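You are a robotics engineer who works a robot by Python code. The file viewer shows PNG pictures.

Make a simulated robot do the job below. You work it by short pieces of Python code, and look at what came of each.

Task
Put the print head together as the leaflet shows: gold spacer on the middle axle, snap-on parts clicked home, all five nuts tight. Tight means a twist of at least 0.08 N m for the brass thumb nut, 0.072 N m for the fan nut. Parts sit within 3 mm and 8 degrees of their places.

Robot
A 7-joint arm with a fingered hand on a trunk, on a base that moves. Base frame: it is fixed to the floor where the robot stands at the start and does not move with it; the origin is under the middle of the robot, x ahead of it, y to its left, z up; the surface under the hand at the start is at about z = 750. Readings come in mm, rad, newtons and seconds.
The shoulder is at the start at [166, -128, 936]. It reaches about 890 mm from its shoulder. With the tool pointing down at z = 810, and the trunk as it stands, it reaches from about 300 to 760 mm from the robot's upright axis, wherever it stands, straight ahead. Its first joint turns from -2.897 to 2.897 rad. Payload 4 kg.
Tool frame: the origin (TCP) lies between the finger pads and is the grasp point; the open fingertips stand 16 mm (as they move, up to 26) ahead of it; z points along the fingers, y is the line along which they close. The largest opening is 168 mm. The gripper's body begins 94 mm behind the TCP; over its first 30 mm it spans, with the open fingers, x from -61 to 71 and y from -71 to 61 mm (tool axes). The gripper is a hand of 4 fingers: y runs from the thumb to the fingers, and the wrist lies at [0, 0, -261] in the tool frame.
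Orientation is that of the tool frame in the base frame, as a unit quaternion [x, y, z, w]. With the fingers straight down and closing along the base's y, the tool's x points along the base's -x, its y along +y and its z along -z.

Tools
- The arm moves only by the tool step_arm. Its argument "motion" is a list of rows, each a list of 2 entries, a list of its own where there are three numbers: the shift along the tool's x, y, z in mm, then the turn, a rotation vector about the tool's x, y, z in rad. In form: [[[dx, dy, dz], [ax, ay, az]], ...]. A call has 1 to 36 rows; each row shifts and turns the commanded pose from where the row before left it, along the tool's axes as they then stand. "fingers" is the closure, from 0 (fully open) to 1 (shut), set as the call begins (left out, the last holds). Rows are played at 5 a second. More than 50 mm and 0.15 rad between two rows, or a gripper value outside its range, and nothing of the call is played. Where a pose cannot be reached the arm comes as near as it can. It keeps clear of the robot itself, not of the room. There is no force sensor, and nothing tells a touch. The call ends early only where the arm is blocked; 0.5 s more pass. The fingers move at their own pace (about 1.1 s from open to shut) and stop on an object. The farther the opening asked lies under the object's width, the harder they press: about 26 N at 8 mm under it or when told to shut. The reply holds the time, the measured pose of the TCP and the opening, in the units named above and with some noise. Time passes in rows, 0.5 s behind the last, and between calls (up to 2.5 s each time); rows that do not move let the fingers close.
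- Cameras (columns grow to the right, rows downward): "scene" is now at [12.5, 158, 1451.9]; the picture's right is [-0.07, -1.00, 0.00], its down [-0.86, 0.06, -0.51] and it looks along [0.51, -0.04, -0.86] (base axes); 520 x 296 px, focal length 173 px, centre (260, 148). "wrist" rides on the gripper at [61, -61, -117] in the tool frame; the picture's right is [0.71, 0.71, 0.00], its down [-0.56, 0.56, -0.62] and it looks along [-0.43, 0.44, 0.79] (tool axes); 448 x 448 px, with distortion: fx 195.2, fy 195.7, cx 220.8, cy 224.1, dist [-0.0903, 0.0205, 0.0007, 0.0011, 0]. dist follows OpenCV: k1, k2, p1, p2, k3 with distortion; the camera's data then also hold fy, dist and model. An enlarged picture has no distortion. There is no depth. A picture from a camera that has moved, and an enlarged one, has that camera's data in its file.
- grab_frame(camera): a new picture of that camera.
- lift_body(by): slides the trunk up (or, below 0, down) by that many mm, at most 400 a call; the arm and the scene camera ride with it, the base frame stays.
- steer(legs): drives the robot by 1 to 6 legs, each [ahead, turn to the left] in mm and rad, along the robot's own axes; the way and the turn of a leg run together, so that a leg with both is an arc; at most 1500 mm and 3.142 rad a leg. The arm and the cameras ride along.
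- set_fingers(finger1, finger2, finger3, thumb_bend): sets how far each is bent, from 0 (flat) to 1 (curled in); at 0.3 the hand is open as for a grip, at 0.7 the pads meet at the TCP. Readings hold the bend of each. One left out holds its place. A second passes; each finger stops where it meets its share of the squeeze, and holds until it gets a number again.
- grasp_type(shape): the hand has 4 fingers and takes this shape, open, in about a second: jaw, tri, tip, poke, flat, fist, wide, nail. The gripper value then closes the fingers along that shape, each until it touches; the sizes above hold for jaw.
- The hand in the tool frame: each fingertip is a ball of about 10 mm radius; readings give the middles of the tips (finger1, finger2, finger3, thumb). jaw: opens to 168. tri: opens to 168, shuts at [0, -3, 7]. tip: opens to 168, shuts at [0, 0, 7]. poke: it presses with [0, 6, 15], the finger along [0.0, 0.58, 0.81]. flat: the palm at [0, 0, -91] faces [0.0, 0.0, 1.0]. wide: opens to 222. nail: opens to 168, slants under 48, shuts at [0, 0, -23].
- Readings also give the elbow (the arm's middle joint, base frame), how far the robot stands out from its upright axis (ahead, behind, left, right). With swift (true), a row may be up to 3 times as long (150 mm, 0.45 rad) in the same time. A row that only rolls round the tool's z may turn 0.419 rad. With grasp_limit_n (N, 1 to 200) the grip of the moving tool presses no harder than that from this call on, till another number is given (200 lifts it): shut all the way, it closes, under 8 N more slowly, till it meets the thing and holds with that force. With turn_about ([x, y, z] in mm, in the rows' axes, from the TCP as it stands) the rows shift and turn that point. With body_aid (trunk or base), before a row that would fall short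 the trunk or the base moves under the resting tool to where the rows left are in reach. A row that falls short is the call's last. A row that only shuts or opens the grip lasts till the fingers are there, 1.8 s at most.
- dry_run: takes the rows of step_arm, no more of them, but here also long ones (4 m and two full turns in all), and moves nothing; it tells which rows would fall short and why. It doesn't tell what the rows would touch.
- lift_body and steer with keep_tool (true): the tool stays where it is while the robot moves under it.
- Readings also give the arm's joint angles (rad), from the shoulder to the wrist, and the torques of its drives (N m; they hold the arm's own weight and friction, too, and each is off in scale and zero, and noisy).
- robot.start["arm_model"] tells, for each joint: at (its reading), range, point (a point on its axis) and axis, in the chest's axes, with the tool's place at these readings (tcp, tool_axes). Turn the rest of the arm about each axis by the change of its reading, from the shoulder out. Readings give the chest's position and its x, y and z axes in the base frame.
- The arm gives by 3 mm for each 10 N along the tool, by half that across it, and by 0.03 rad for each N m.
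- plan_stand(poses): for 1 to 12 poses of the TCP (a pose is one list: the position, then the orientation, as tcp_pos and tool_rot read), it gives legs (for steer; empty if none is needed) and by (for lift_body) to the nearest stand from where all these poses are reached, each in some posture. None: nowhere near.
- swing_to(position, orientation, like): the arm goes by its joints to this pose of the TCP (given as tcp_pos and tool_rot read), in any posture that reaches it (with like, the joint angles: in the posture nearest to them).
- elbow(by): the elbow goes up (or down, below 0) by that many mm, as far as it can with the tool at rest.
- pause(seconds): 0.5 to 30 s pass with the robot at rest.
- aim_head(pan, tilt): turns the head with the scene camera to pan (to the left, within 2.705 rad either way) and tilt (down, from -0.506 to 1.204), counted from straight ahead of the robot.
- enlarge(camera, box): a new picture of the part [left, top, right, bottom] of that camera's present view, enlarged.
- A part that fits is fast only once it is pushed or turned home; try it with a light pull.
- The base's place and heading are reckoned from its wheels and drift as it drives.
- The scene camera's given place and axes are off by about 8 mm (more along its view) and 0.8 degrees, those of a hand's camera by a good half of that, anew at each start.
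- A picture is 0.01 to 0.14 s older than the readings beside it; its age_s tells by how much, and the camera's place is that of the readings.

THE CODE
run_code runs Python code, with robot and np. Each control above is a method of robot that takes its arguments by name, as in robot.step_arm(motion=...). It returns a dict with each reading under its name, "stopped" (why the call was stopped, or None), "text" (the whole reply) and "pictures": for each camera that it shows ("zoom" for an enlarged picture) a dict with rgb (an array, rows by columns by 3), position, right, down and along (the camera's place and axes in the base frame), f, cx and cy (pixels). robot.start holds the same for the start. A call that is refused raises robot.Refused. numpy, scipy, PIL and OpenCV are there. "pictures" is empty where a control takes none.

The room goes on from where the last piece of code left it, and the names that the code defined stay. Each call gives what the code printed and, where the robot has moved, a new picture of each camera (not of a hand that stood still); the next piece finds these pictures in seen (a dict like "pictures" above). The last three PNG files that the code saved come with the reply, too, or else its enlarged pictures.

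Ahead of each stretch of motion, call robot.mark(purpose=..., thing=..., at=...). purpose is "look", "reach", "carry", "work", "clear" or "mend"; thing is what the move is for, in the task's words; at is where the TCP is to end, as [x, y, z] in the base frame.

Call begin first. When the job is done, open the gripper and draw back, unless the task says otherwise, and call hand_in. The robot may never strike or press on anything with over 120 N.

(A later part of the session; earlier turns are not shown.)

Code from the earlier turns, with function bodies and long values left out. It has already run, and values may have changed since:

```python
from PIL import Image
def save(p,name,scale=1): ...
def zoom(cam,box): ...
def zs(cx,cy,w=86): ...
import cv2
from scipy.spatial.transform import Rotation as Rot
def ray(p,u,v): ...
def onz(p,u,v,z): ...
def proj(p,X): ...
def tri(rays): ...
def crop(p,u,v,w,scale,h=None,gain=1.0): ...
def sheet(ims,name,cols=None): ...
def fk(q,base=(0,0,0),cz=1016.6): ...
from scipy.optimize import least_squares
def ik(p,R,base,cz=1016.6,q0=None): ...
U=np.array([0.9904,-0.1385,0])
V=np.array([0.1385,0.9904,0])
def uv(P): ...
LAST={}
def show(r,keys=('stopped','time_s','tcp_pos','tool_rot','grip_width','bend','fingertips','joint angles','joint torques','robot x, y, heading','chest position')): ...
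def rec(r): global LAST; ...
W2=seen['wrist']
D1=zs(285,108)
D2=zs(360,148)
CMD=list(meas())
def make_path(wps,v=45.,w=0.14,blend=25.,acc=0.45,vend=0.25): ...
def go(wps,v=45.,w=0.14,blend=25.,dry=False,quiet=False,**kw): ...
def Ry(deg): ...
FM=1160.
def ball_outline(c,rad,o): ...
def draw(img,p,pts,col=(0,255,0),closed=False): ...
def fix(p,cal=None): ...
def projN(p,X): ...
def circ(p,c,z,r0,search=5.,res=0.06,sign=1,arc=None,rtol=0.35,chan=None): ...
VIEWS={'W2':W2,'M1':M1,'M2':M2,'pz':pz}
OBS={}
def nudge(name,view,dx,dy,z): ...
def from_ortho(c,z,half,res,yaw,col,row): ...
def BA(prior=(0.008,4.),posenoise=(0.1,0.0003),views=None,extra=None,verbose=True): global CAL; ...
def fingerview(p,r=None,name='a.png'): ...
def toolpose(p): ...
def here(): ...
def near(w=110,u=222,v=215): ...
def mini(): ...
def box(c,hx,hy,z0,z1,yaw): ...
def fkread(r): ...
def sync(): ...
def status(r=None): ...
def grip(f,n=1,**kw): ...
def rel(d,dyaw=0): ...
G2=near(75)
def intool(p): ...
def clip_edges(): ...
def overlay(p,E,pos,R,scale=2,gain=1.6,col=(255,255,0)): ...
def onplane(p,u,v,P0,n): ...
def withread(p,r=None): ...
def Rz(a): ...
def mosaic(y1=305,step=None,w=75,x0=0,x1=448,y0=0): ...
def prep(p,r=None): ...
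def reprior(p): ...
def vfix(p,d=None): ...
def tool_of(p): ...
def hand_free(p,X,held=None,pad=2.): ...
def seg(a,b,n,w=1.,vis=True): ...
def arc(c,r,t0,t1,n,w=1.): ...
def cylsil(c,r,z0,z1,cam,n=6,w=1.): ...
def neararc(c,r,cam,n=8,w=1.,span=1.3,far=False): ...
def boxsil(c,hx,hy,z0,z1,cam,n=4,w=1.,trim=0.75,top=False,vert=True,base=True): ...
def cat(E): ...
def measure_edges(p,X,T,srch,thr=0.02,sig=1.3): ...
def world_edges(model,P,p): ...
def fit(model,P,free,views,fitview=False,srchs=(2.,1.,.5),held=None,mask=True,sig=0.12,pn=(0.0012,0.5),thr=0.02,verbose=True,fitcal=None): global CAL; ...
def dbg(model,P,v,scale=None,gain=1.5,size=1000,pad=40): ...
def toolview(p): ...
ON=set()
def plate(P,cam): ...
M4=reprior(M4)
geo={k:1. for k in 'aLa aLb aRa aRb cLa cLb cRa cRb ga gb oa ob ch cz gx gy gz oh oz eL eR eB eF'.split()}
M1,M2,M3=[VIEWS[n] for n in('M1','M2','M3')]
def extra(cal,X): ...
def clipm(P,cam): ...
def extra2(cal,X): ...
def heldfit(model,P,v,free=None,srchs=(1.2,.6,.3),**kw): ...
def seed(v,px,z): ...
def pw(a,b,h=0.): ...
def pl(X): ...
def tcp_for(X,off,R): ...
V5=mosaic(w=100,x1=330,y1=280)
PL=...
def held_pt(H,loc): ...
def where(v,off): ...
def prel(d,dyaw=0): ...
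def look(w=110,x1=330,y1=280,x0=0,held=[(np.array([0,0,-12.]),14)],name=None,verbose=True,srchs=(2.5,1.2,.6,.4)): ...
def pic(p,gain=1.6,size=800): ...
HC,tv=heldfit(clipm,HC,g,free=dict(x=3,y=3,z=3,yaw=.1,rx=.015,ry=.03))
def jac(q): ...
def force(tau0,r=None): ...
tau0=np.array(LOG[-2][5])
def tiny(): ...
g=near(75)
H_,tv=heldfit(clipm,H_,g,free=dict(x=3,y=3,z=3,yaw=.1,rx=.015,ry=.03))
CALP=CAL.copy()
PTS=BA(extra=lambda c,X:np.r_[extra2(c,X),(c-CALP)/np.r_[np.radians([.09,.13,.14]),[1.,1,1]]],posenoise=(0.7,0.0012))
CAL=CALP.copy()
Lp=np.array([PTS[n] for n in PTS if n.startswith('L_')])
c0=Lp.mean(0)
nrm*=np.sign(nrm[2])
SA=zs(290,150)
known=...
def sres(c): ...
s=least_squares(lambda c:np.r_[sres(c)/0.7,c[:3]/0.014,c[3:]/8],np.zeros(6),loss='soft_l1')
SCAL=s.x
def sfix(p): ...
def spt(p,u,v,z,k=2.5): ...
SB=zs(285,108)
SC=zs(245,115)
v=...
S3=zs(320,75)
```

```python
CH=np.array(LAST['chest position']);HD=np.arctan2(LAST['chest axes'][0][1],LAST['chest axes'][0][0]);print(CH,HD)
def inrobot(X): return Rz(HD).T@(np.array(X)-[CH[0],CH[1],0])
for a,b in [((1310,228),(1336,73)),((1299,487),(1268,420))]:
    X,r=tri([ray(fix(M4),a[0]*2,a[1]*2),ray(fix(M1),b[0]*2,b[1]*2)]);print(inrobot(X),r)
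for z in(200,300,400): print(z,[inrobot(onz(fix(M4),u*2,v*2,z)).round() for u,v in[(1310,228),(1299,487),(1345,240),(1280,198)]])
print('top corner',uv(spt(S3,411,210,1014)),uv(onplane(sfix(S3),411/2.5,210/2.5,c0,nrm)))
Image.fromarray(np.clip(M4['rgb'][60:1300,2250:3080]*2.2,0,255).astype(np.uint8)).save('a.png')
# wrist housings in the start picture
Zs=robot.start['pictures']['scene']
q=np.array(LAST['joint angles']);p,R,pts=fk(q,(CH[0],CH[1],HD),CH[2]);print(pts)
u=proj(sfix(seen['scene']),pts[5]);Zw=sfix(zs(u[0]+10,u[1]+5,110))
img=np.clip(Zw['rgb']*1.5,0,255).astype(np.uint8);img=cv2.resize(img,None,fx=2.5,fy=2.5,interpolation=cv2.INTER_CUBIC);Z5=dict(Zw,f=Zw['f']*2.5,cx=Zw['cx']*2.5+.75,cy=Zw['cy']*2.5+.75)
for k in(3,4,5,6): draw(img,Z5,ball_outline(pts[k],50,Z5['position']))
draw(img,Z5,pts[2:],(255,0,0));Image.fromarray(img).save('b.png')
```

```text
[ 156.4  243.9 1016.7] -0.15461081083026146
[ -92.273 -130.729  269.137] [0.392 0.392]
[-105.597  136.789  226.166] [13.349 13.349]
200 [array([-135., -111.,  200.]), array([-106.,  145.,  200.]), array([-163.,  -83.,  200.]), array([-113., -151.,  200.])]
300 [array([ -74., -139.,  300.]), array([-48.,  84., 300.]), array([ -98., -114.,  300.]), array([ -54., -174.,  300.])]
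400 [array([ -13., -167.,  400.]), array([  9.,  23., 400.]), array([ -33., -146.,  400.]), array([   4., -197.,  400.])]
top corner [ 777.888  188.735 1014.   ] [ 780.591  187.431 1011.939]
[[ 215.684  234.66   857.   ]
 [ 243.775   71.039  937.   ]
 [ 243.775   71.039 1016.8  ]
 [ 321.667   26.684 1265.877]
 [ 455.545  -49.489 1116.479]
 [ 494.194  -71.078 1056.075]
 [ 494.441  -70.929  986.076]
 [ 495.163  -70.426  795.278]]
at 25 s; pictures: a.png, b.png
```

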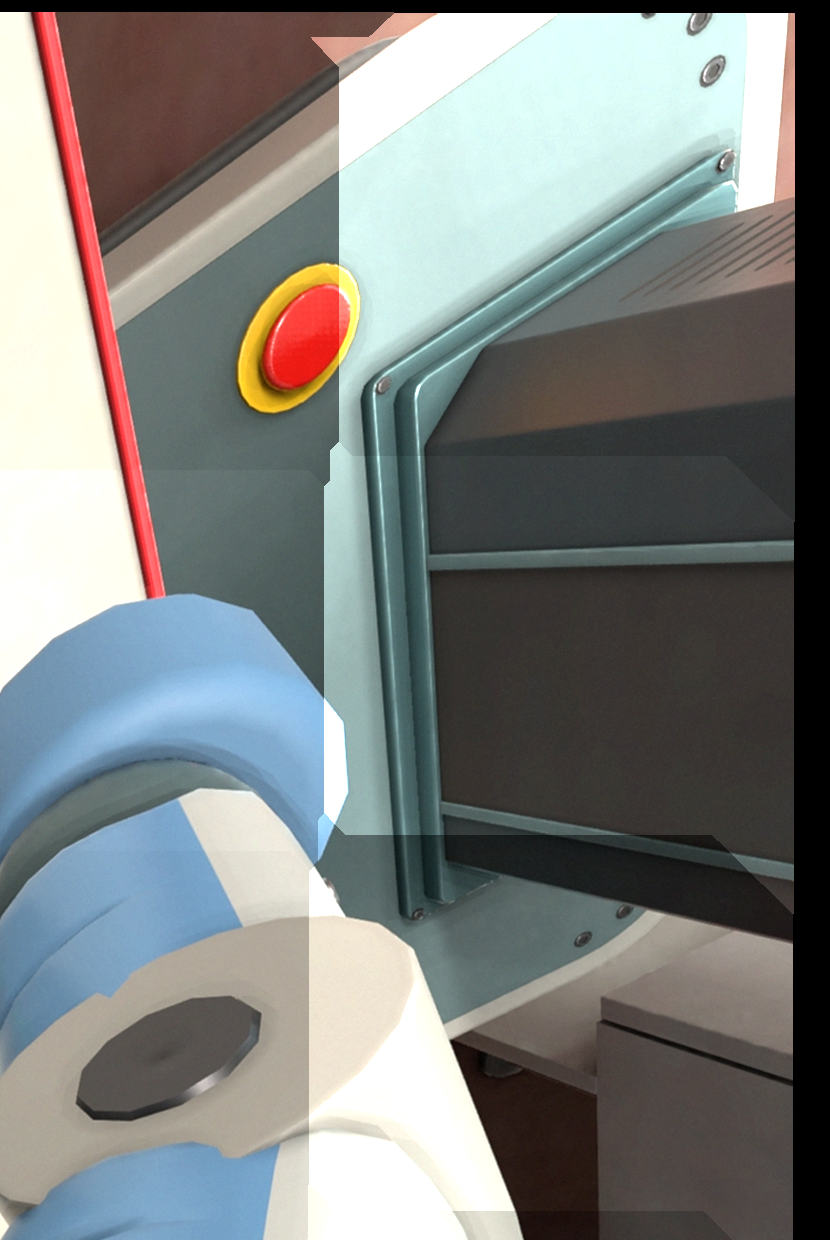

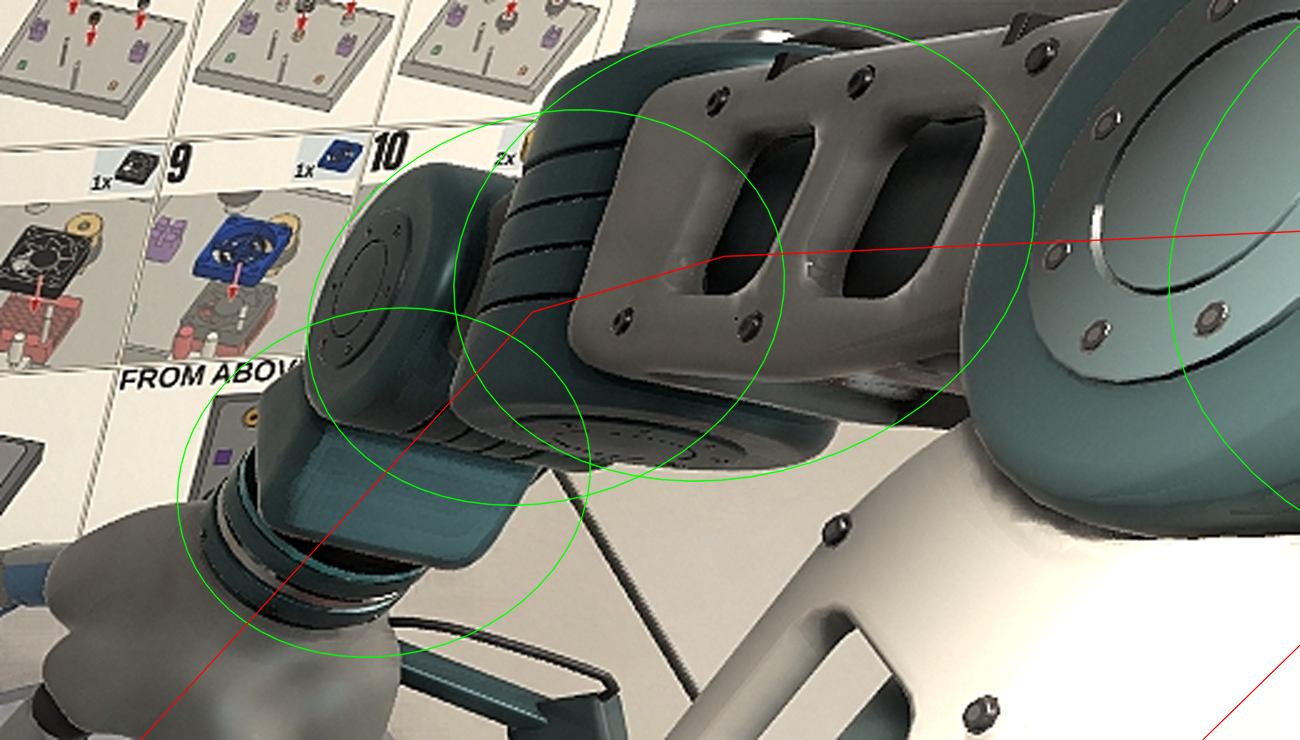

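```python
src2=r'''
def W_(u,v,z): return U*u+V*v+np.array([0,0,z])
LEAF0=W_(634,186,750);LEAF1=W_(783,188,1013)
WALL=958.
OBST={}  # name: (x,y,radius,top z)
def leaf_dist(X):
    a=LEAF1-LEAF0;La=np.linalg.norm(a);a=a/La;d=X-LEAF0
    s=np.clip(d@a,0,La);t=np.clip(d@-V,0,425)
    return np.linalg.norm(d-s[:,None]*a+t[:,None]*V,axis=1)
def hand_balls(ft):
    B=[]
    for f in np.array(ft,float):
        r=np.hypot(f[0],f[1]);e=np.array([f[0],f[1],0])/r
        kr=np.interp(r,[10,24,45,98,124],[52,56,62,78,83]);kz=np.interp(r,[10,98,124],[48,50,55]);K=e*kr-[0,0,kz];Bs=e*42-[0,0,105]
        for t in np.linspace(0,1,6): B.append((*(f+(K-f)*t),12+2*t));B.append((*(K+(Bs-K)*t),14))
    B+=[(0,0,-125,58),(0,0,-160,42),(0,0,-195,42),(0,0,-225,45),(68,-68,-125,26),(50,-50,-135,18)]
    return np.array(B)
def clearance(poses,ft=None,q0=None,base=None,cz=None,skip=(),quiet=False):
    ft=LAST['fingertips'] if ft is None else ft;q=np.array(LAST['joint angles'] if q0 is None else q0)
    if base is None: c=LAST['chest position'];base=(c[0],c[1],np.arctan2(LAST['chest axes'][0][1],LAST['chest axes'][0][0]))
    cz=LAST['chest position'][2] if cz is None else cz;HB=hand_balls(ft);worst={}
    def upd(k,d,i):
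        if k not in worst or d<worst[k][0]: worst[k]=(round(float(d),1),i)
    for i,(p,R) in enumerate(poses):
        q,e=ik(p,R,base,cz,q);pts=fk(q,base,cz)[2];upd('ik',-e,i)
        arm=np.array([pts[3]+(pts[4]-pts[3])*t for t in np.linspace(0,1,8)]+[(pts[4]+pts[5])/2,pts[5]])
        H=HB[:,:3]@R.T+p;r=HB[:,3]
        upd('arm-leaf',(leaf_dist(arm)-50).min(),i);upd('hand-leaf',(leaf_dist(H)-r).min(),i)
        upd('wall',min((WALL-H@U-r).min(),(WALL-arm@U-50).min()),i);upd('table',(H[:,2]-r-750).min(),i)
        for n,(x,y,rr,zt) in OBST.items():
            if n in skip: continue
            dh=np.maximum(np.hypot(H[:,0]-x,H[:,1]-y)-rr,0);dz=np.maximum(H[:,2]-zt,0);d=(np.hypot(dh,dz)-r).min()
            if d<10: upd(n,d,i)
        if 'plate' not in skip:
            L=(H-pw(0,0,0))@Rz(PL['yaw']);d=(np.linalg.norm(np.c_[np.maximum(abs(L[:,0]+6)-71,0),np.maximum(abs(L[:,1])-92,0),np.maximum(L[:,2],0)],axis=1)-r).min()
            if d<10: upd('plate',d,i)
    if not quiet: print('clear',worst,'q',q.round(2))
    return worst,q
def tips(w,side=(124,-13)): return [[side[0],0,side[1]],[0,w/2+10,7],[-side[0],0,side[1]],[0,-w/2-10,7]]
'''
open('lib2.py','w').write(src2);exec(src2)
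for n,(a,b,r,h) in dict(aM=(0,0,2.5,28),aL=(40,45,2.5,28),aR=(40,-45,2.5,28),sB=(-39,16,2,38),sF=(-71,-16,2,38),cL=(-3,68,11.3,15.5)).items():
    X=pw(a,b,h);OBST[n]=(X[0],X[1],r,X[2])
OBST.update(fclip=(882,70,11.3,765.5),fwheel=(912,128,12,761),probe=(819,200,12,797),fan=(816,127,28,760),brass1=(766,224,11,762),sink=(690,162,28,765),block=(660,187,20,765),heater=(672,330,6,790),therm=(630,337,6,790),holder=(650,333,45,760),blower=(565,260,26,765),ynut2=(567.4,66.5,8.5,760),wheel1=(563,12.5,12,761),spacer1=(520,86,6.5,758),guard=(453,83,28,758),brass2=(476,-307,11,762),gold=(400,-271,8,758),ynut1=(742,378,8.5,760),tray=(880,290,75,782))
b0=(CH[0],CH[1],HD)
for fwd in (100,130,160):
    b=(CH[0]+fwd*np.cos(HD),CH[1]+fwd*np.sin(HD),HD);print('forward',fwd)
    _,q=clearance([(W_(600+fwd,370,970),Ry(-91))],tips(30),base=b,cz=1106,quiet=True)
    _,q1=clearance([(W_(864,370,930),Ry(-91)),(W_(864,280,880),Ry(-91)),(np.array([882,70,810.]),Ry(-91)),(np.array([882,70,768.]),Ry(-91))],tips(30),q0=q,base=b,cz=1106,skip=('fclip',))
    clearance([(np.array([912,128,766.]),Ry(-98))],tips(36),q0=q1,base=b,cz=1106,skip=('fwheel','fclip'))
    clearance([(W_(860,0,766),Ry(-98))],tips(36),q0=q1,base=b,cz=1106,skip=('fwheel','fclip'))
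    clearance([(pw(-3,-68,20),Ry(-87))],tips(16),q0=q,base=b,cz=1106,skip=('plate',))
```

```text
forward 100
clear {'ik': (-0.0, 3), 'arm-leaf': (23.6, 3), 'hand-leaf': (38.3, 3), 'wall': (24.1, 1), 'table': (-1.0, 3), 'tray': (9.1, 3)} q [ 0.46 -0.5   0.93  1.55 -0.    0.66 -0.1 ]
clear {'ik': (-0.0, 0), 'arm-leaf': (57.0, 0), 'hand-leaf': (78.3, 0), 'wall': (1.3, 0), 'table': (-3.0, 0), 'tray': (-12.0, 0)} q [ 0.35 -0.48  0.99  1.45 -0.    0.71  0.11]
clear {'ik': (-0.0, 0), 'arm-leaf': (15.7, 0), 'hand-leaf': (35.1, 0), 'wall': (26.8, 0), 'table': (-3.0, 0)} q [ 0.64 -0.32  1.06  1.29 -0.    0.79 -0.34]
clear {'ik': (-0.0, 0), 'arm-leaf': (194.0, 0), 'hand-leaf': (78.8, 0), 'wall': (364.1, 0), 'table': (25.6, 0), 'cL': (5.5, 0)} q [ 1.39 -0.59  0.58  2.16 -0.    0.4  -1.01]
forward 130
clear {'ik': (-0.0, 3), 'arm-leaf': (26.6, 3), 'hand-leaf': (38.3, 3), 'wall': (24.1, 1), 'table': (-1.0, 3), 'tray': (9.1, 3)} q [ 0.51 -0.56  0.86  1.7  -0.    0.58 -0.09]
clear {'ik': (-0.0, 0), 'arm-leaf': (61.0, 0), 'hand-leaf': (78.3, 0), 'wall': (1.3, 0), 'table': (-3.0, 0), 'tray': (-12.0, 0)} q [ 0.39 -0.54  0.91  1.61 -0.    0.62  0.14]
clear {'ik': (-0.0, 0), 'arm-leaf': (18.9, 0), 'hand-leaf': (35.1, 0), 'wall': (26.8, 0), 'table': (-3.0, 0)} q [ 0.7  -0.38  0.98  1.46 -0.    0.7  -0.34]
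clear {'ik': (-0.0, 0), 'arm-leaf': (194.0, 0), 'hand-leaf': (78.8, 0), 'wall': (364.1, 0), 'table': (25.6, 0), 'cL': (5.5, 0)} q [ 1.45 -0.6   0.55  2.23 -0.    0.36 -1.05]
forward 160
clear {'ik': (-0.0, 3), 'arm-leaf': (29.4, 3), 'hand-leaf': (38.3, 3), 'wall': (24.1, 1), 'table': (-1.0, 3), 'tray': (9.1, 3)} q [ 0.55 -0.62  0.8   1.84 -0.    0.5  -0.07]
clear {'ik': (-0.0, 0), 'arm-leaf': (63.4, 0), 'hand-leaf': (78.3, 0), 'wall': (1.3, 0), 'table': (-3.0, 0), 'tray': (-12.0, 0)} q [ 0.42 -0.6   0.85  1.75 -0.    0.54  0.16]
clear {'ik': (-0.0, 0), 'arm-leaf': (21.7, 0), 'hand-leaf': (35.1, 0), 'wall': (26.8, 0), 'table': (-3.0, 0)} q [ 0.76 -0.43  0.91  1.61 -0.    0.62 -0.34]
clear {'ik': (-0.0, 0), 'arm-leaf': (194.0, 0), 'hand-leaf': (78.8, 0), 'wall': (364.1, 0), 'table': (25.6, 0), 'cL': (5.5, 0)} q [ 1.51 -0.62  0.53  2.28 -0.    0.33 -1.1 ]
at 25 s; pictures: none, as the robot has not moved
```

```python
def plan(wps,ft=None,skip=(),**kw):
    poses=make_path(wps,**{k:kw[k] for k in kw if k in('v','w','blend')});dense=make_path(wps,v=12,w=0.05,blend=kw.get('blend',25))
    return clearance(dense,ft,skip=skip)
robot.mark(purpose='clear',thing='purple clip',at=list(CMD[0]+[0,0,60]))
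grip(0.82);print(LAST['fingertips'])
sync()
wps=[rel((0,0,60)),(W_(530,170,880),Ry(-45)),(W_(600,370,880),Ry(-91))]
w,_=plan(wps,skip=('cL','plate'),blend=35)
if min(v[0] for k,v in w.items() if k!='ik')>3:
    robot.mark(purpose='reach',thing='second purple clip',at=[882,70,768])
    go(wps,blend=35)
    print(LAST['stands out'])
```

```text
t 26.7 tcp [495.1 -70.5 794.3] err [ 2.1  0.3 -0.9] roterr mrad [ 2. -2.  1.] yaw 3.8 w 31.5
   q [1.246, -0.883, 0.208, 2.299, -0.005, 0.632, -2.15] tau [0.07, -0.45, -9.03, -3.76, -0.04, -0.11, -0.01] cz 1016.8 tips [0.0, 25.7, 6.1] [-0.6, -23.6, 6.1]
[[123.3, -0.6, -11.7], [0.0, 25.7, 6.1], [-121.8, 0.3, -11.3], [-0.6, -23.6, 6.1]]
clear {'ik': (-0.0, 40), 'arm-leaf': (215.7, 30), 'hand-leaf': (31.0, 0), 'wall': (287.9, 40), 'table': (31.5, 0)} q [ 0.28 -0.84  0.05  2.14 -0.    0.95  0.42]
t 30.3 tcp [642.9 282.9 879. ] err [-2.6 -0.4 -1. ] roterr mrad [0. 0. 3.] yaw -90.8 w 31.6
   q [0.279, -0.833, 0.044, 2.143, -0.002, 0.953, 0.415] tau [0.58, -0.64, -8.42, -4.81, -0.16, -0.15, -0.09] cz 1017.8 tips [0.0, 25.7, 6.1] [-0.6, -23.6, 6.1]
[551.0, 262.0, 267.0, 267.0]
at 30 s; pictures: scene, wrist
```

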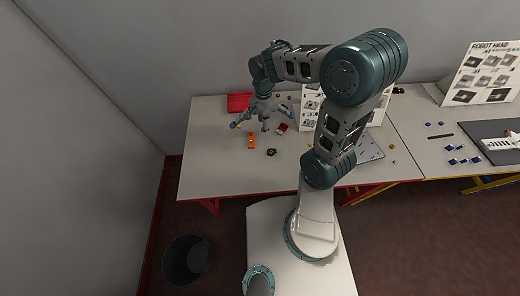

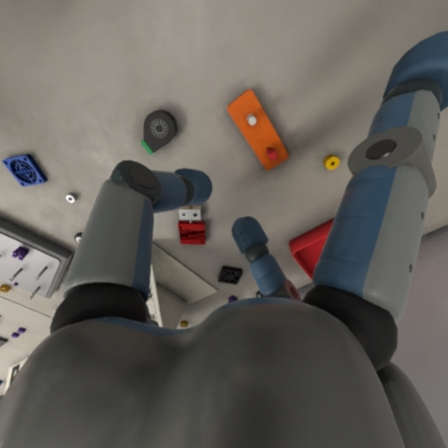

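```python
ON.add('cL')
M7=mosaic(y1=345,w=80);VIEWS['M7']=M7;save(M7,'a.png',0.5)
save(zoom('wrist',[160,270,240,350]),'b.png',2)
save(zoom('scene',[370,70,520,190]),'c.png',3)
```

```text
at 30 s; pictures: a.png, b.png, c.png
```

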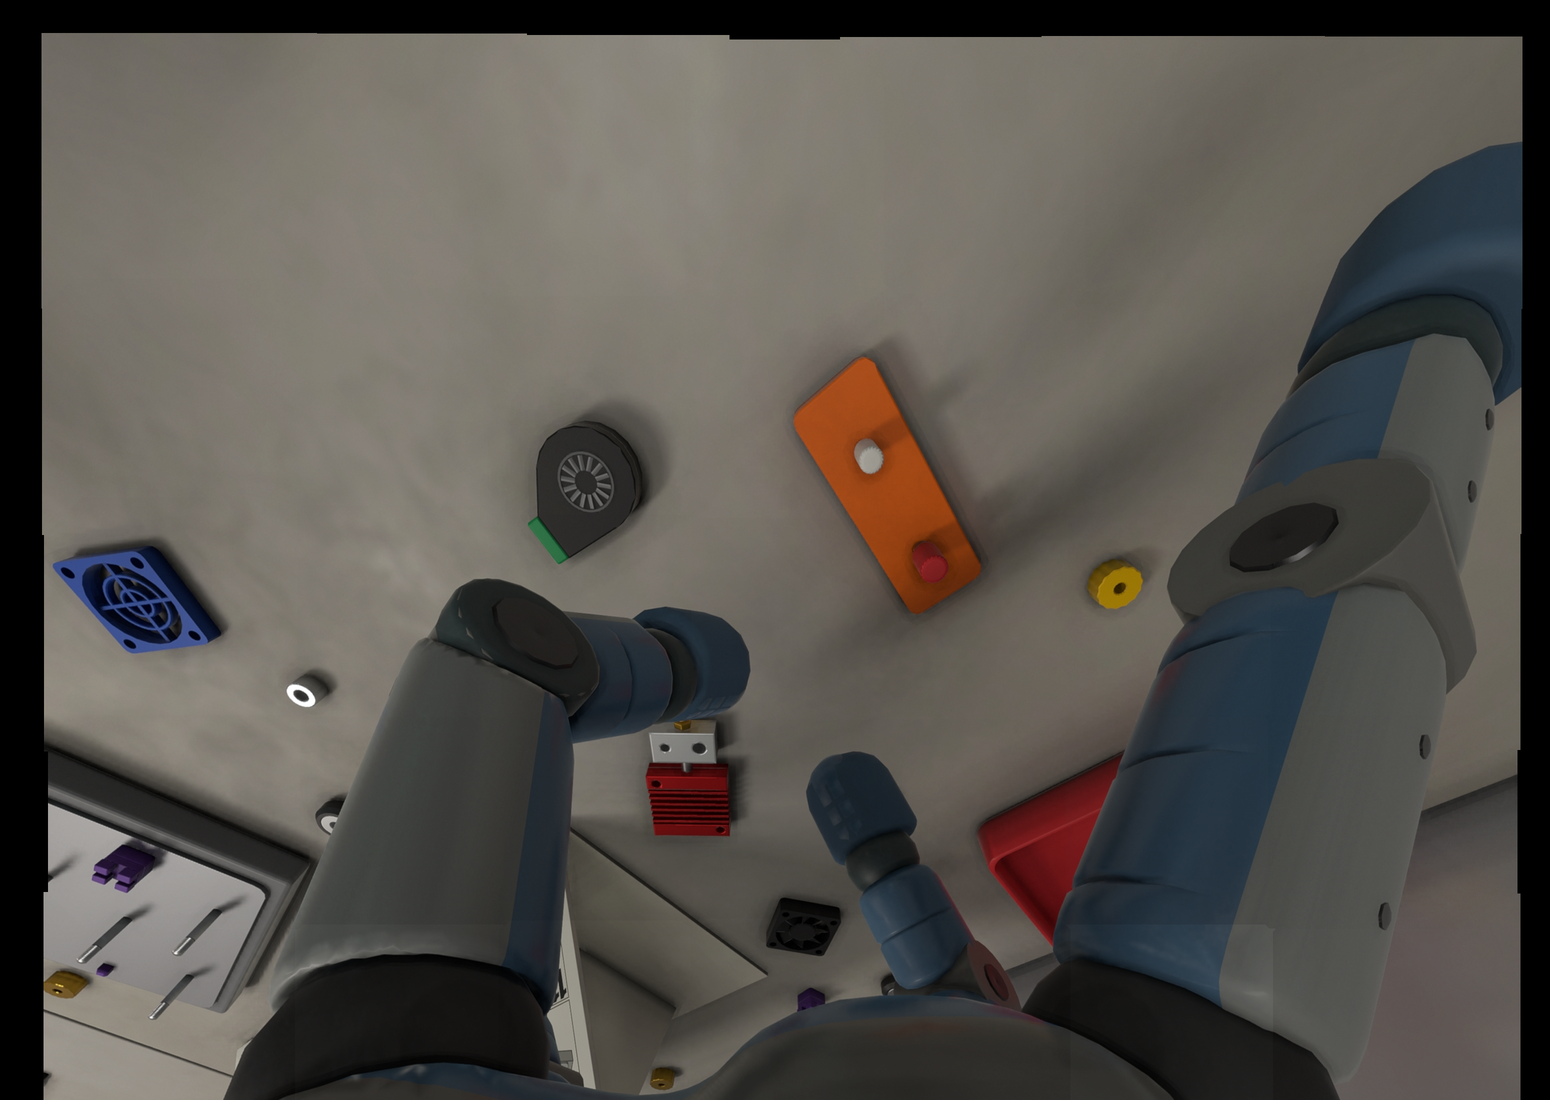

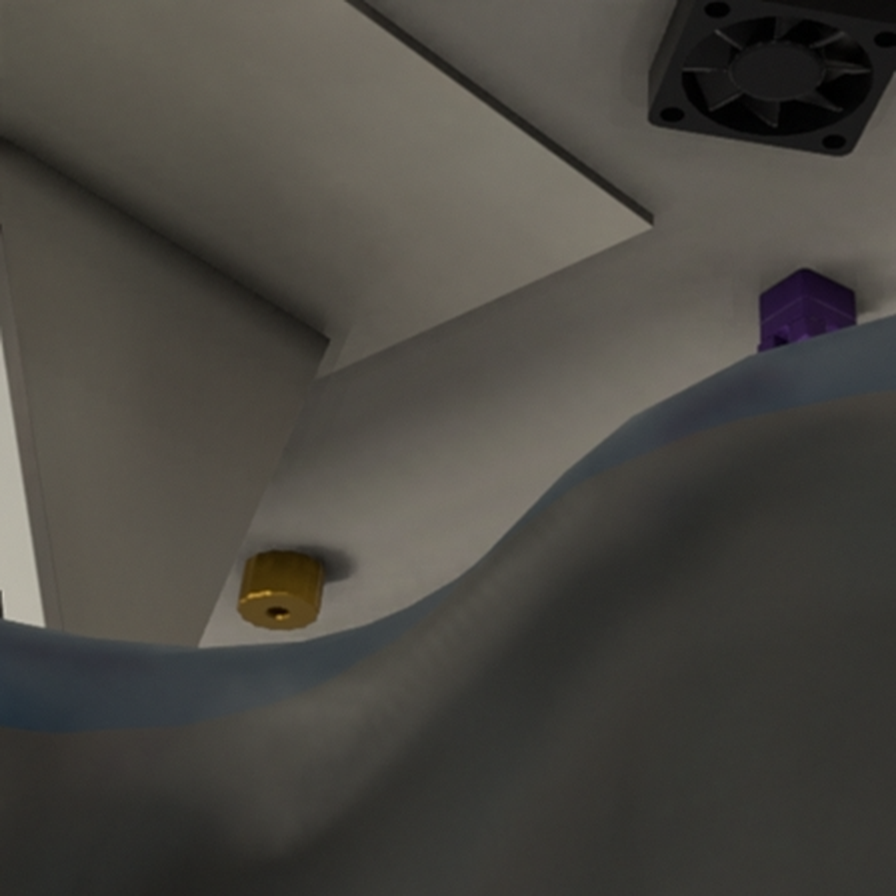

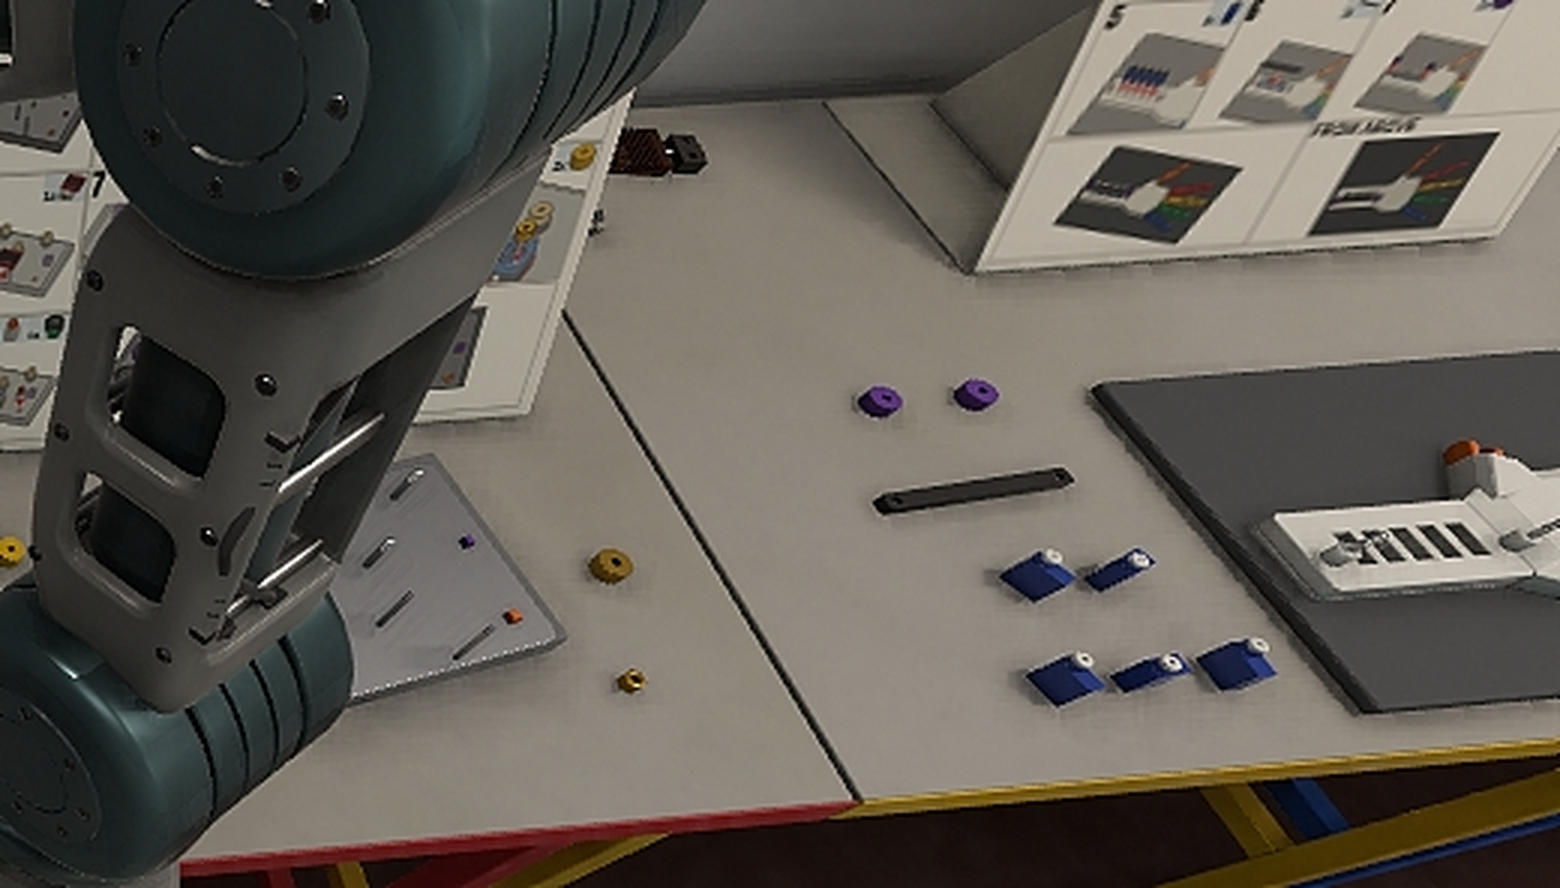

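```python
m=fix(M7)
print('brass3',uv(onz(m,662*2,1084*2,762)),'gusset back',uv(onz(m,675*2,1008*2,753)),'gusset front',uv(onz(m,582*2,953*2,753)),'foot corner',uv(onz(m,768*2,974*2,753)))
vg=uv(onz(m,675*2,1008*2,753))[1];print('gusset edge',uv(onplane(m,641*2,1090*2,V*vg,V)))
ON.discard('cL');V6=VIEWS['V6']
M7['held']=None
ON.add('cL')
fit(plate,PL,{},[M7],fitview=True,srchs=(4,2.5,1.2,.6),pn=(0.003,2))
dbg(plate,PL,M7,size=900).save('a.png')
ims=[]
for name,r0,sg in [('spacer1',6.13,-1),('gh1',2.3,1)]:
    X,r,rms,im=circ(vfix(M7),PTS[name],PTS[name][2],r0,search=4,sign=sg);print(name,X,r,rms,PTS[name]);ims.append(im)
    px,z=projN(vfix(M7),X);OBS[name]['M7']=(px,0.12*FM/z)
sheet(ims,'b.png')
```

```text
brass3 [885.098  16.863 762.   ] gusset back [813.803  99.373 753.   ] gusset front [722.915  96.882 753.   ] foot corner [821.933 184.64  753.   ]
gusset edge [794.969  99.38  820.507]
  view 0 edges 107/280 inl 91 mad 0.111 d [ 1.2 -2.4 -1.3] [2.27 0.4  0.6 ] sd [0.35 0.27 0.63]
spacer1 [520.982  83.622 757.76 ] 6.169472933268201 0.05375100720503577 [520.     86.223 757.76 ]
gh1 [476.692  82.795 757.612] 2.066031892520727 0.1271559370314903 [475.359  84.618 757.612]
at 30 s; pictures: a.png, b.png
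```

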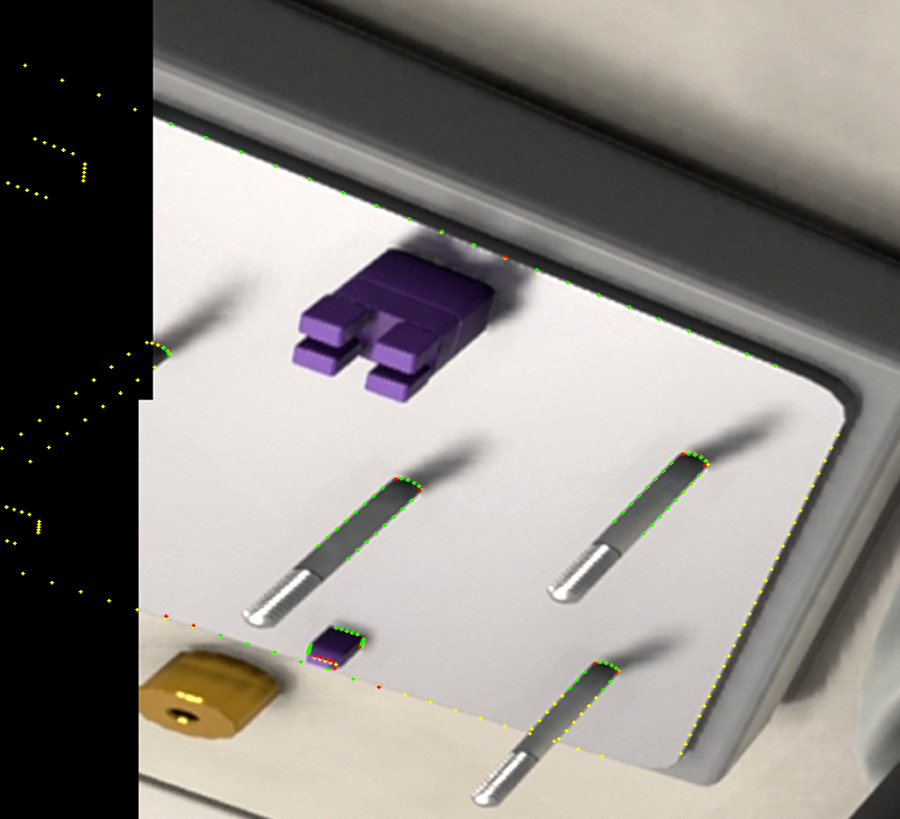

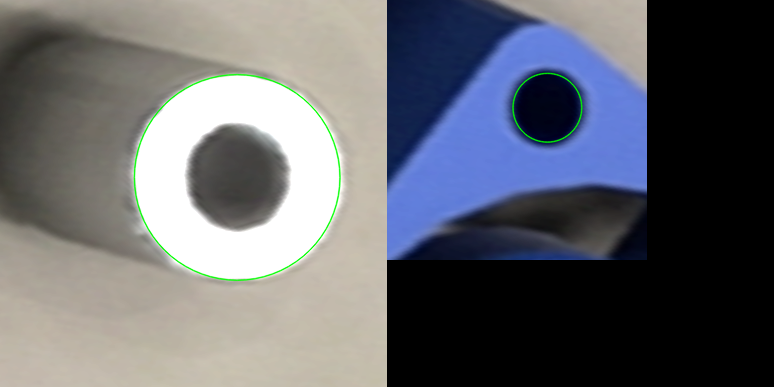

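```python
OBS['spacer1'].pop('M4',None)
names0=None
def BAcov(**kw):
    global _s
    orig=least_squares
    def ls(*a,**k):
        global _s
        _s=orig(*a,**k);return _s
    globals()['least_squares']=ls
    try: P=BA(**kw)
    finally: globals()['least_squares']=orig
    return P,np.linalg.pinv(_s.jac.T@_s.jac)[:6,:6]
PTS,COV=BAcov(extra=extra2,posenoise=(0.7,0.0012));CB=CAL.copy();Lc=np.linalg.inv(np.linalg.cholesky(COV))
for n in PTS:
    if not n.startswith('L_'): print(n,PTS[n])
CAL=CALP.copy()
ON.discard('cL');ON.add('cL')
PL=fit(plate,PL,dict(x=3,y=3,z=3,yaw=.02,**{k:v*.4 for k,v in geo.items() if k not in('cLa','cLb')}),[M4,V5,V6,M7],fitview=True,srchs=(.8,.5),pn=(0.0013,0.7),fitcal=lambda c:Lc@(c-CB))
print('camera in tool',intool(M4)['position'])
H_,tv=heldfit(clipm,HC,G2,free=dict(x=3,y=3,z=3,yaw=.1,rx=.015,ry=.03))
tiny()
```

```text
CAL [ 0.049 -0.353 -0.166] [-0.595  3.417  0.739] sd [0.129 0.132 0.167] [0.824 0.904 1.101] rms 0.2772074442542042 40
   W2 23 [-0.744  0.374  0.304] [0.189 0.365 0.774]
   M1 40 [ 0.188 -0.656  0.78 ] [ 0.078 -0.445  0.619]
   M2 21 [ 0.227  1.096 -0.83 ] [ 0.339  0.12  -0.647]
   pz 1 [-0.081 -0.375 -0.08 ] [-0.329  0.067  0.014]
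   M3 5 [ 0.017  0.015 -0.402] [ 0.082  0.394 -0.206]
   M4 17 [ 0.356 -0.269  0.19 ] [-0.217 -0.654 -0.255]
   M7 2 [ 0.105 -0.082 -0.022] [ 0.202  0.011 -0.224]
ynut2 [566.314  65.386 759.804]
spacer1 [519.118  85.255 757.94 ]
gh1 [474.419  83.683 756.904]
wheel1 [562.023  11.364 757.662]
clip1 [591.979 172.977 765.646]
  view 0 edges 199/280 inl 192 mad 0.025 d [-0.4  0.2  0.4] [-0.88  0.1  -0.07] sd [0.4  0.4  0.38]
  view 1 edges 191/280 inl 178 mad 0.029 d [ 0.1 -0.5  0. ] [0.77 0.13 0.68] sd [0.4  0.4  0.38]
  view 2 edges 187/280 inl 178 mad 0.032 d [0.3 0.1 1. ] [ 0.18  0.14 -0.65] sd [0.4  0.4  0.38]
  view 3 edges 106/280 inl 96 mad 0.059 d [ 0.1  0.3 -1.5] [-0.19 -0.01  0.28] sd [0.61 0.57 0.57]
  CAL [ 0.125 -0.305 -0.181] [-0.882  4.006  1.225] sd [0.054 0.093 0.113] [0.669 0.645 0.907]
   x=500.62(0.66) y=-138.05(0.60) z=773.90(1.02) yaw=3.21(0.14) aLa=39.77(0.08) aLb=44.69(0.14) aRa=39.98(0.06) aRb=-44.91(0.05) cRa=-2.90(0.05) cRb=-68.13(0.06) ga=-54.97(0.05) gb=62.22(0.09) oa=-56.65(0.06) ob=-63.34(0.08) ch=3.07(0.03) cz=3.77(0.10) gx=4.02(0.03) gy=4.04(0.07) gz=4.00(0.33) oh=3.85(0.04) oz=2.42(0.27) eL=85.03(0.09) eR=-84.73(0.08) eB=58.81(0.10) eF=-76.84(0.05) ra=2.42(0.01) rs=1.97(0.01) sBa=-38.98(0.03) sBb=16.04(0.03) sFa=-71.01(0.03) sFb=-15.99(0.03)
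camera in tool [-57.712 -59.355 116.399]
  view 0 edges 27/48 inl 23 mad 0.064
   x=3.19(0.60) y=2.36(0.65) z=-7.56(1.29) yaw=-2.88(0.50) rx=-0.23(0.79) ry=-3.33(0.58)
at 30 s; pictures: z.png
```

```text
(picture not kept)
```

```python
OBST['brass3']=(*W_(885,17,0)[:2],11,762)
def gusset_dist(X):
    out=[]
    for vg in(99,-152):
        u=X@U;z=X[:,2];dv=X@V-vg
        # rear edge from (814,753) up to the leaflet at about (757,960)
        a=np.array([814,753.]);b=np.array([757,960.]);t=(b-a)/np.linalg.norm(b-a);n=np.array([t[1],-t[0]])
        d=np.c_[u,z]-a;s=d@t;o=np.maximum(d@n,0);e=np.maximum(s-np.linalg.norm(b-a),0)
        front=(u-634)-(z-750)*0.566
        out.append(np.where(front>0,np.sqrt(o**2+e**2+dv**2),1e3))
    return np.minimum(*out)
_ld=leaf_dist
def leaf_dist(X): return np.minimum(_ld(X),gusset_dist(X))
def rebase():
    sync()
r=rec(robot.lift_body(by=90));show(r,('stopped','tcp_pos','chest position','trunk travel left (down, up)'))
r=rec(robot.steer(legs=[[100,0]]));show(r);sync()
```

```text
stopped None
tcp_pos [643.3, 281.9, 970.1]
chest position [155.2, 243.7, 1105.2]
trunk travel left (down, up) [-590.0, 0.0]
stopped None
time_s 33.2
tcp_pos [744.4, 269.3, 971.3]
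tool_rot [0.712, 0.702, 0.0, 0.001]
grip_width 31.6
bend [0.05, 0.63, 0.05, 0.62]
fingertips [[124.1, 0.0, -12.2], [0.0, 25.7, 6.1], [-124.2, -0.2, -13.2], [-0.6, -23.6, 6.1]]
joint angles [0.284, -0.84, 0.045, 2.138, -0.002, 0.96, 0.417]
joint torques [0.13, -0.78, -8.1, -5.09, 0.09, -0.18, 0.0]
robot x, y, heading [255.5, 229.8, -0.152]
chest position [257.0, 228.6, 1105.8]
at 33 s; pictures: scene, wrist
```

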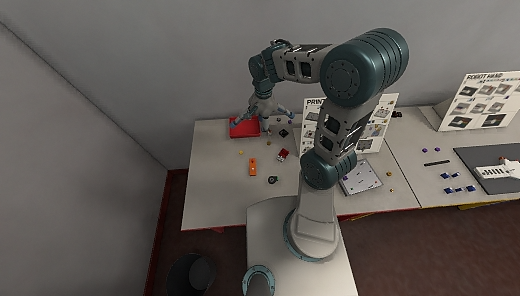

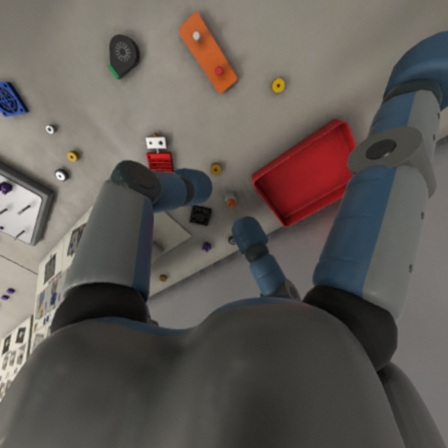

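```python
ODO=[np.eye(3),np.zeros(3)]
def meas(r=None):
    r=r or LAST
    return ODO[0]@np.array(r['tcp_pos'],float)+ODO[1],ODO[0]@Rot.from_quat(r['tool_rot']).as_matrix()
def tomap(p):
    p=dict(p);p['position']=ODO[0]@np.array(p['position'])+ODO[1]
    for k in('right','down','along'): p[k]=ODO[0]@np.array(p[k])
    return p
def zoom(cam,box):
    r=robot.enlarge(camera=cam,box=[float(x) for x in box]); return tomap(r['pictures']['zoom'])
def basepose():
    c=ODO[0]@np.array(LAST['chest position'])+ODO[1];x=ODO[0]@np.array(LAST['chest axes'][0]);return (c[0],c[1],np.arctan2(x[1],x[0])),c[2]
_cl=clearance
def clearance(poses,ft=None,q0=None,base=None,cz=None,**kw):
    b,z=basepose();return _cl(poses,ft,q0,b if base is None else base,z if cz is None else cz,**kw)
def mark(purpose,thing,at):
    robot.mark(purpose=purpose,thing=thing,at=[round(float(x),1) for x in ODO[0].T@(np.array(at,float)-ODO[1])])
M8=mosaic(y1=345,w=80);VIEWS['M8']=M8;save(M8,'a.png',0.5)
ims=[]
for name,r0,sg in [('spacer1',6.13,-1),('gh1',2.3,1),('ynut2',2.4,1),('wheel1',7.3,-1)]:
    X,r,rms,im=circ(vfix(M8),PTS[name],PTS[name][2]+(3 if name=='wheel1' else 0),r0,search=5,sign=sg,rtol=.6);print(name,X-PTS[name],r,rms);ims.append(im)
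sheet(ims,'b.png')
fit(plate,PL,{},[M8],fitview=True,srchs=(5,2.5,1.2,.6),pn=(0.003,3));print(tool_of(M8)[0]-meas()[0])
```

```text
spacer1 [ 2.065 -0.647  0.   ] 6.120117138760198 0.06435926729074522
gh1 [ 2.14 -0.63  0.  ] 2.115421845487891 0.08197503801797894
ynut2 [ 1.826 -0.748  0.   ] 2.433112075739247 0.11895290700601263
wheel1 [1.815 0.436 3.   ] 7.661243760779191 0.07392892280909848
  view 0 edges 132/280 inl 125 mad 0.046 d [ 1.9  0.6 -0.8] [-0.97 -0.78 -0.  ] sd [0.31 0.41 0.55]
[-0.868 -0.698 -0.264]
at 33 s; pictures: a.png, b.png
```

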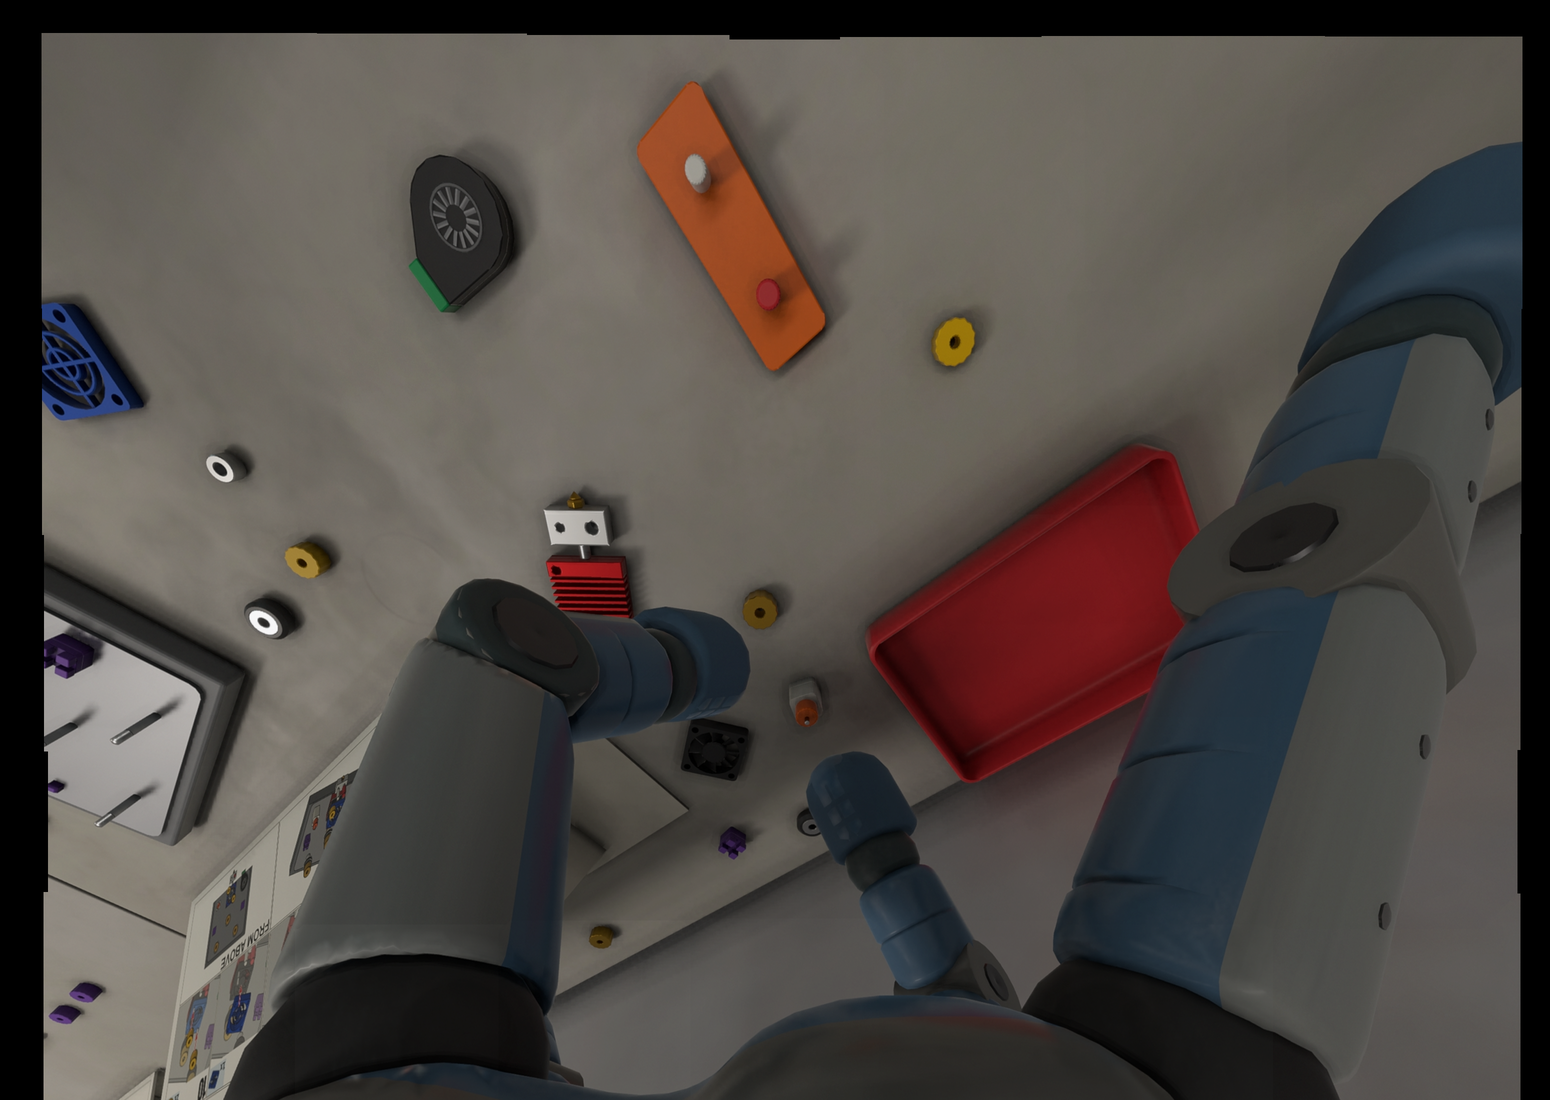

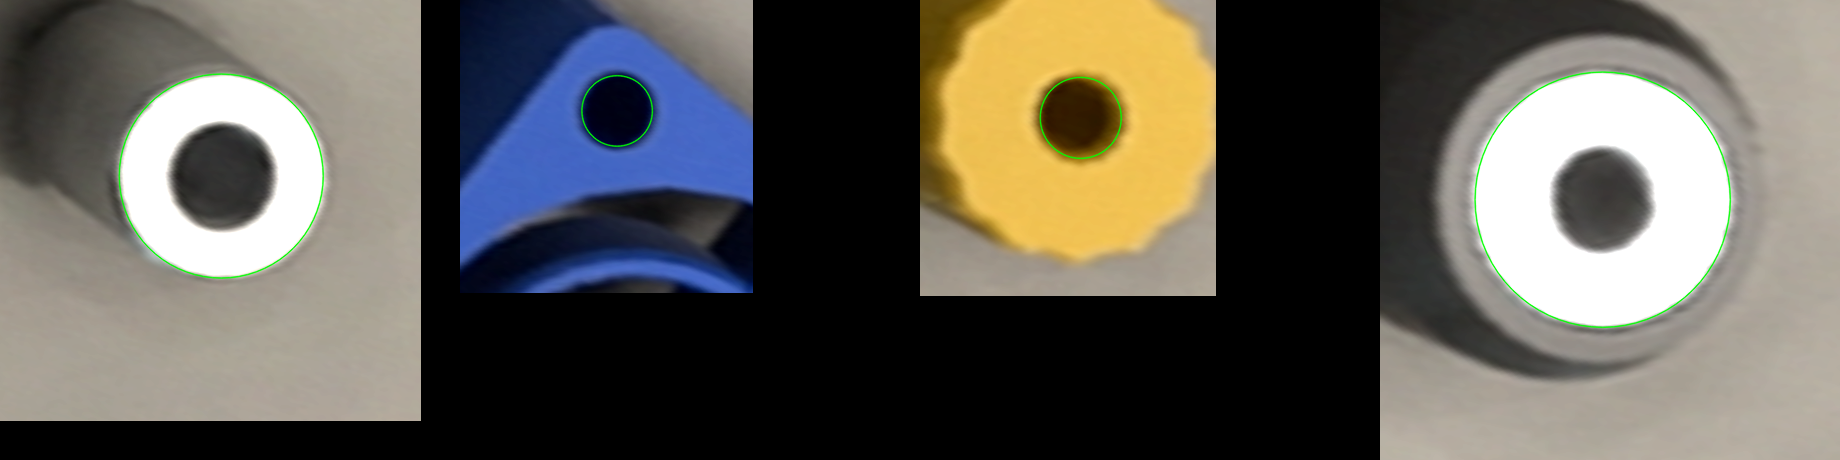

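```python
Zk=sfix(zs(180,180,50));pic(Zk,gain=2.5,size=1300).save('a.png')
m=vfix(M8)
print('fclip',onz(m,733*2,846*2,765.3),'brass3',uv(onz(m,600*2,939*2,762)),'tray corners',[uv(onz(m,u*2,v*2,z)).round() for u,v,z in[(868,645,780),(968,781,780),(1172,455,780)]])
wps=[(W_(850,290,1040),Ry(-140))]
plan(wps)
```

```text
fclip [883.47   73.468 765.3  ] brass3 [883.901  19.343 762.   ] tray corners [array([779., 371., 780.]), array([904., 371., 780.]), array([784., 535., 780.])]
clear {'ik': (-0.0, 18), 'arm-leaf': (239.5, 6), 'hand-leaf': (29.5, 14), 'wall': (12.8, 18), 'table': (205.0, 0)} q [ 0.24 -0.42  0.36  1.47 -0.    1.31  0.9 ]
at 33 s; pictures: a.png
```

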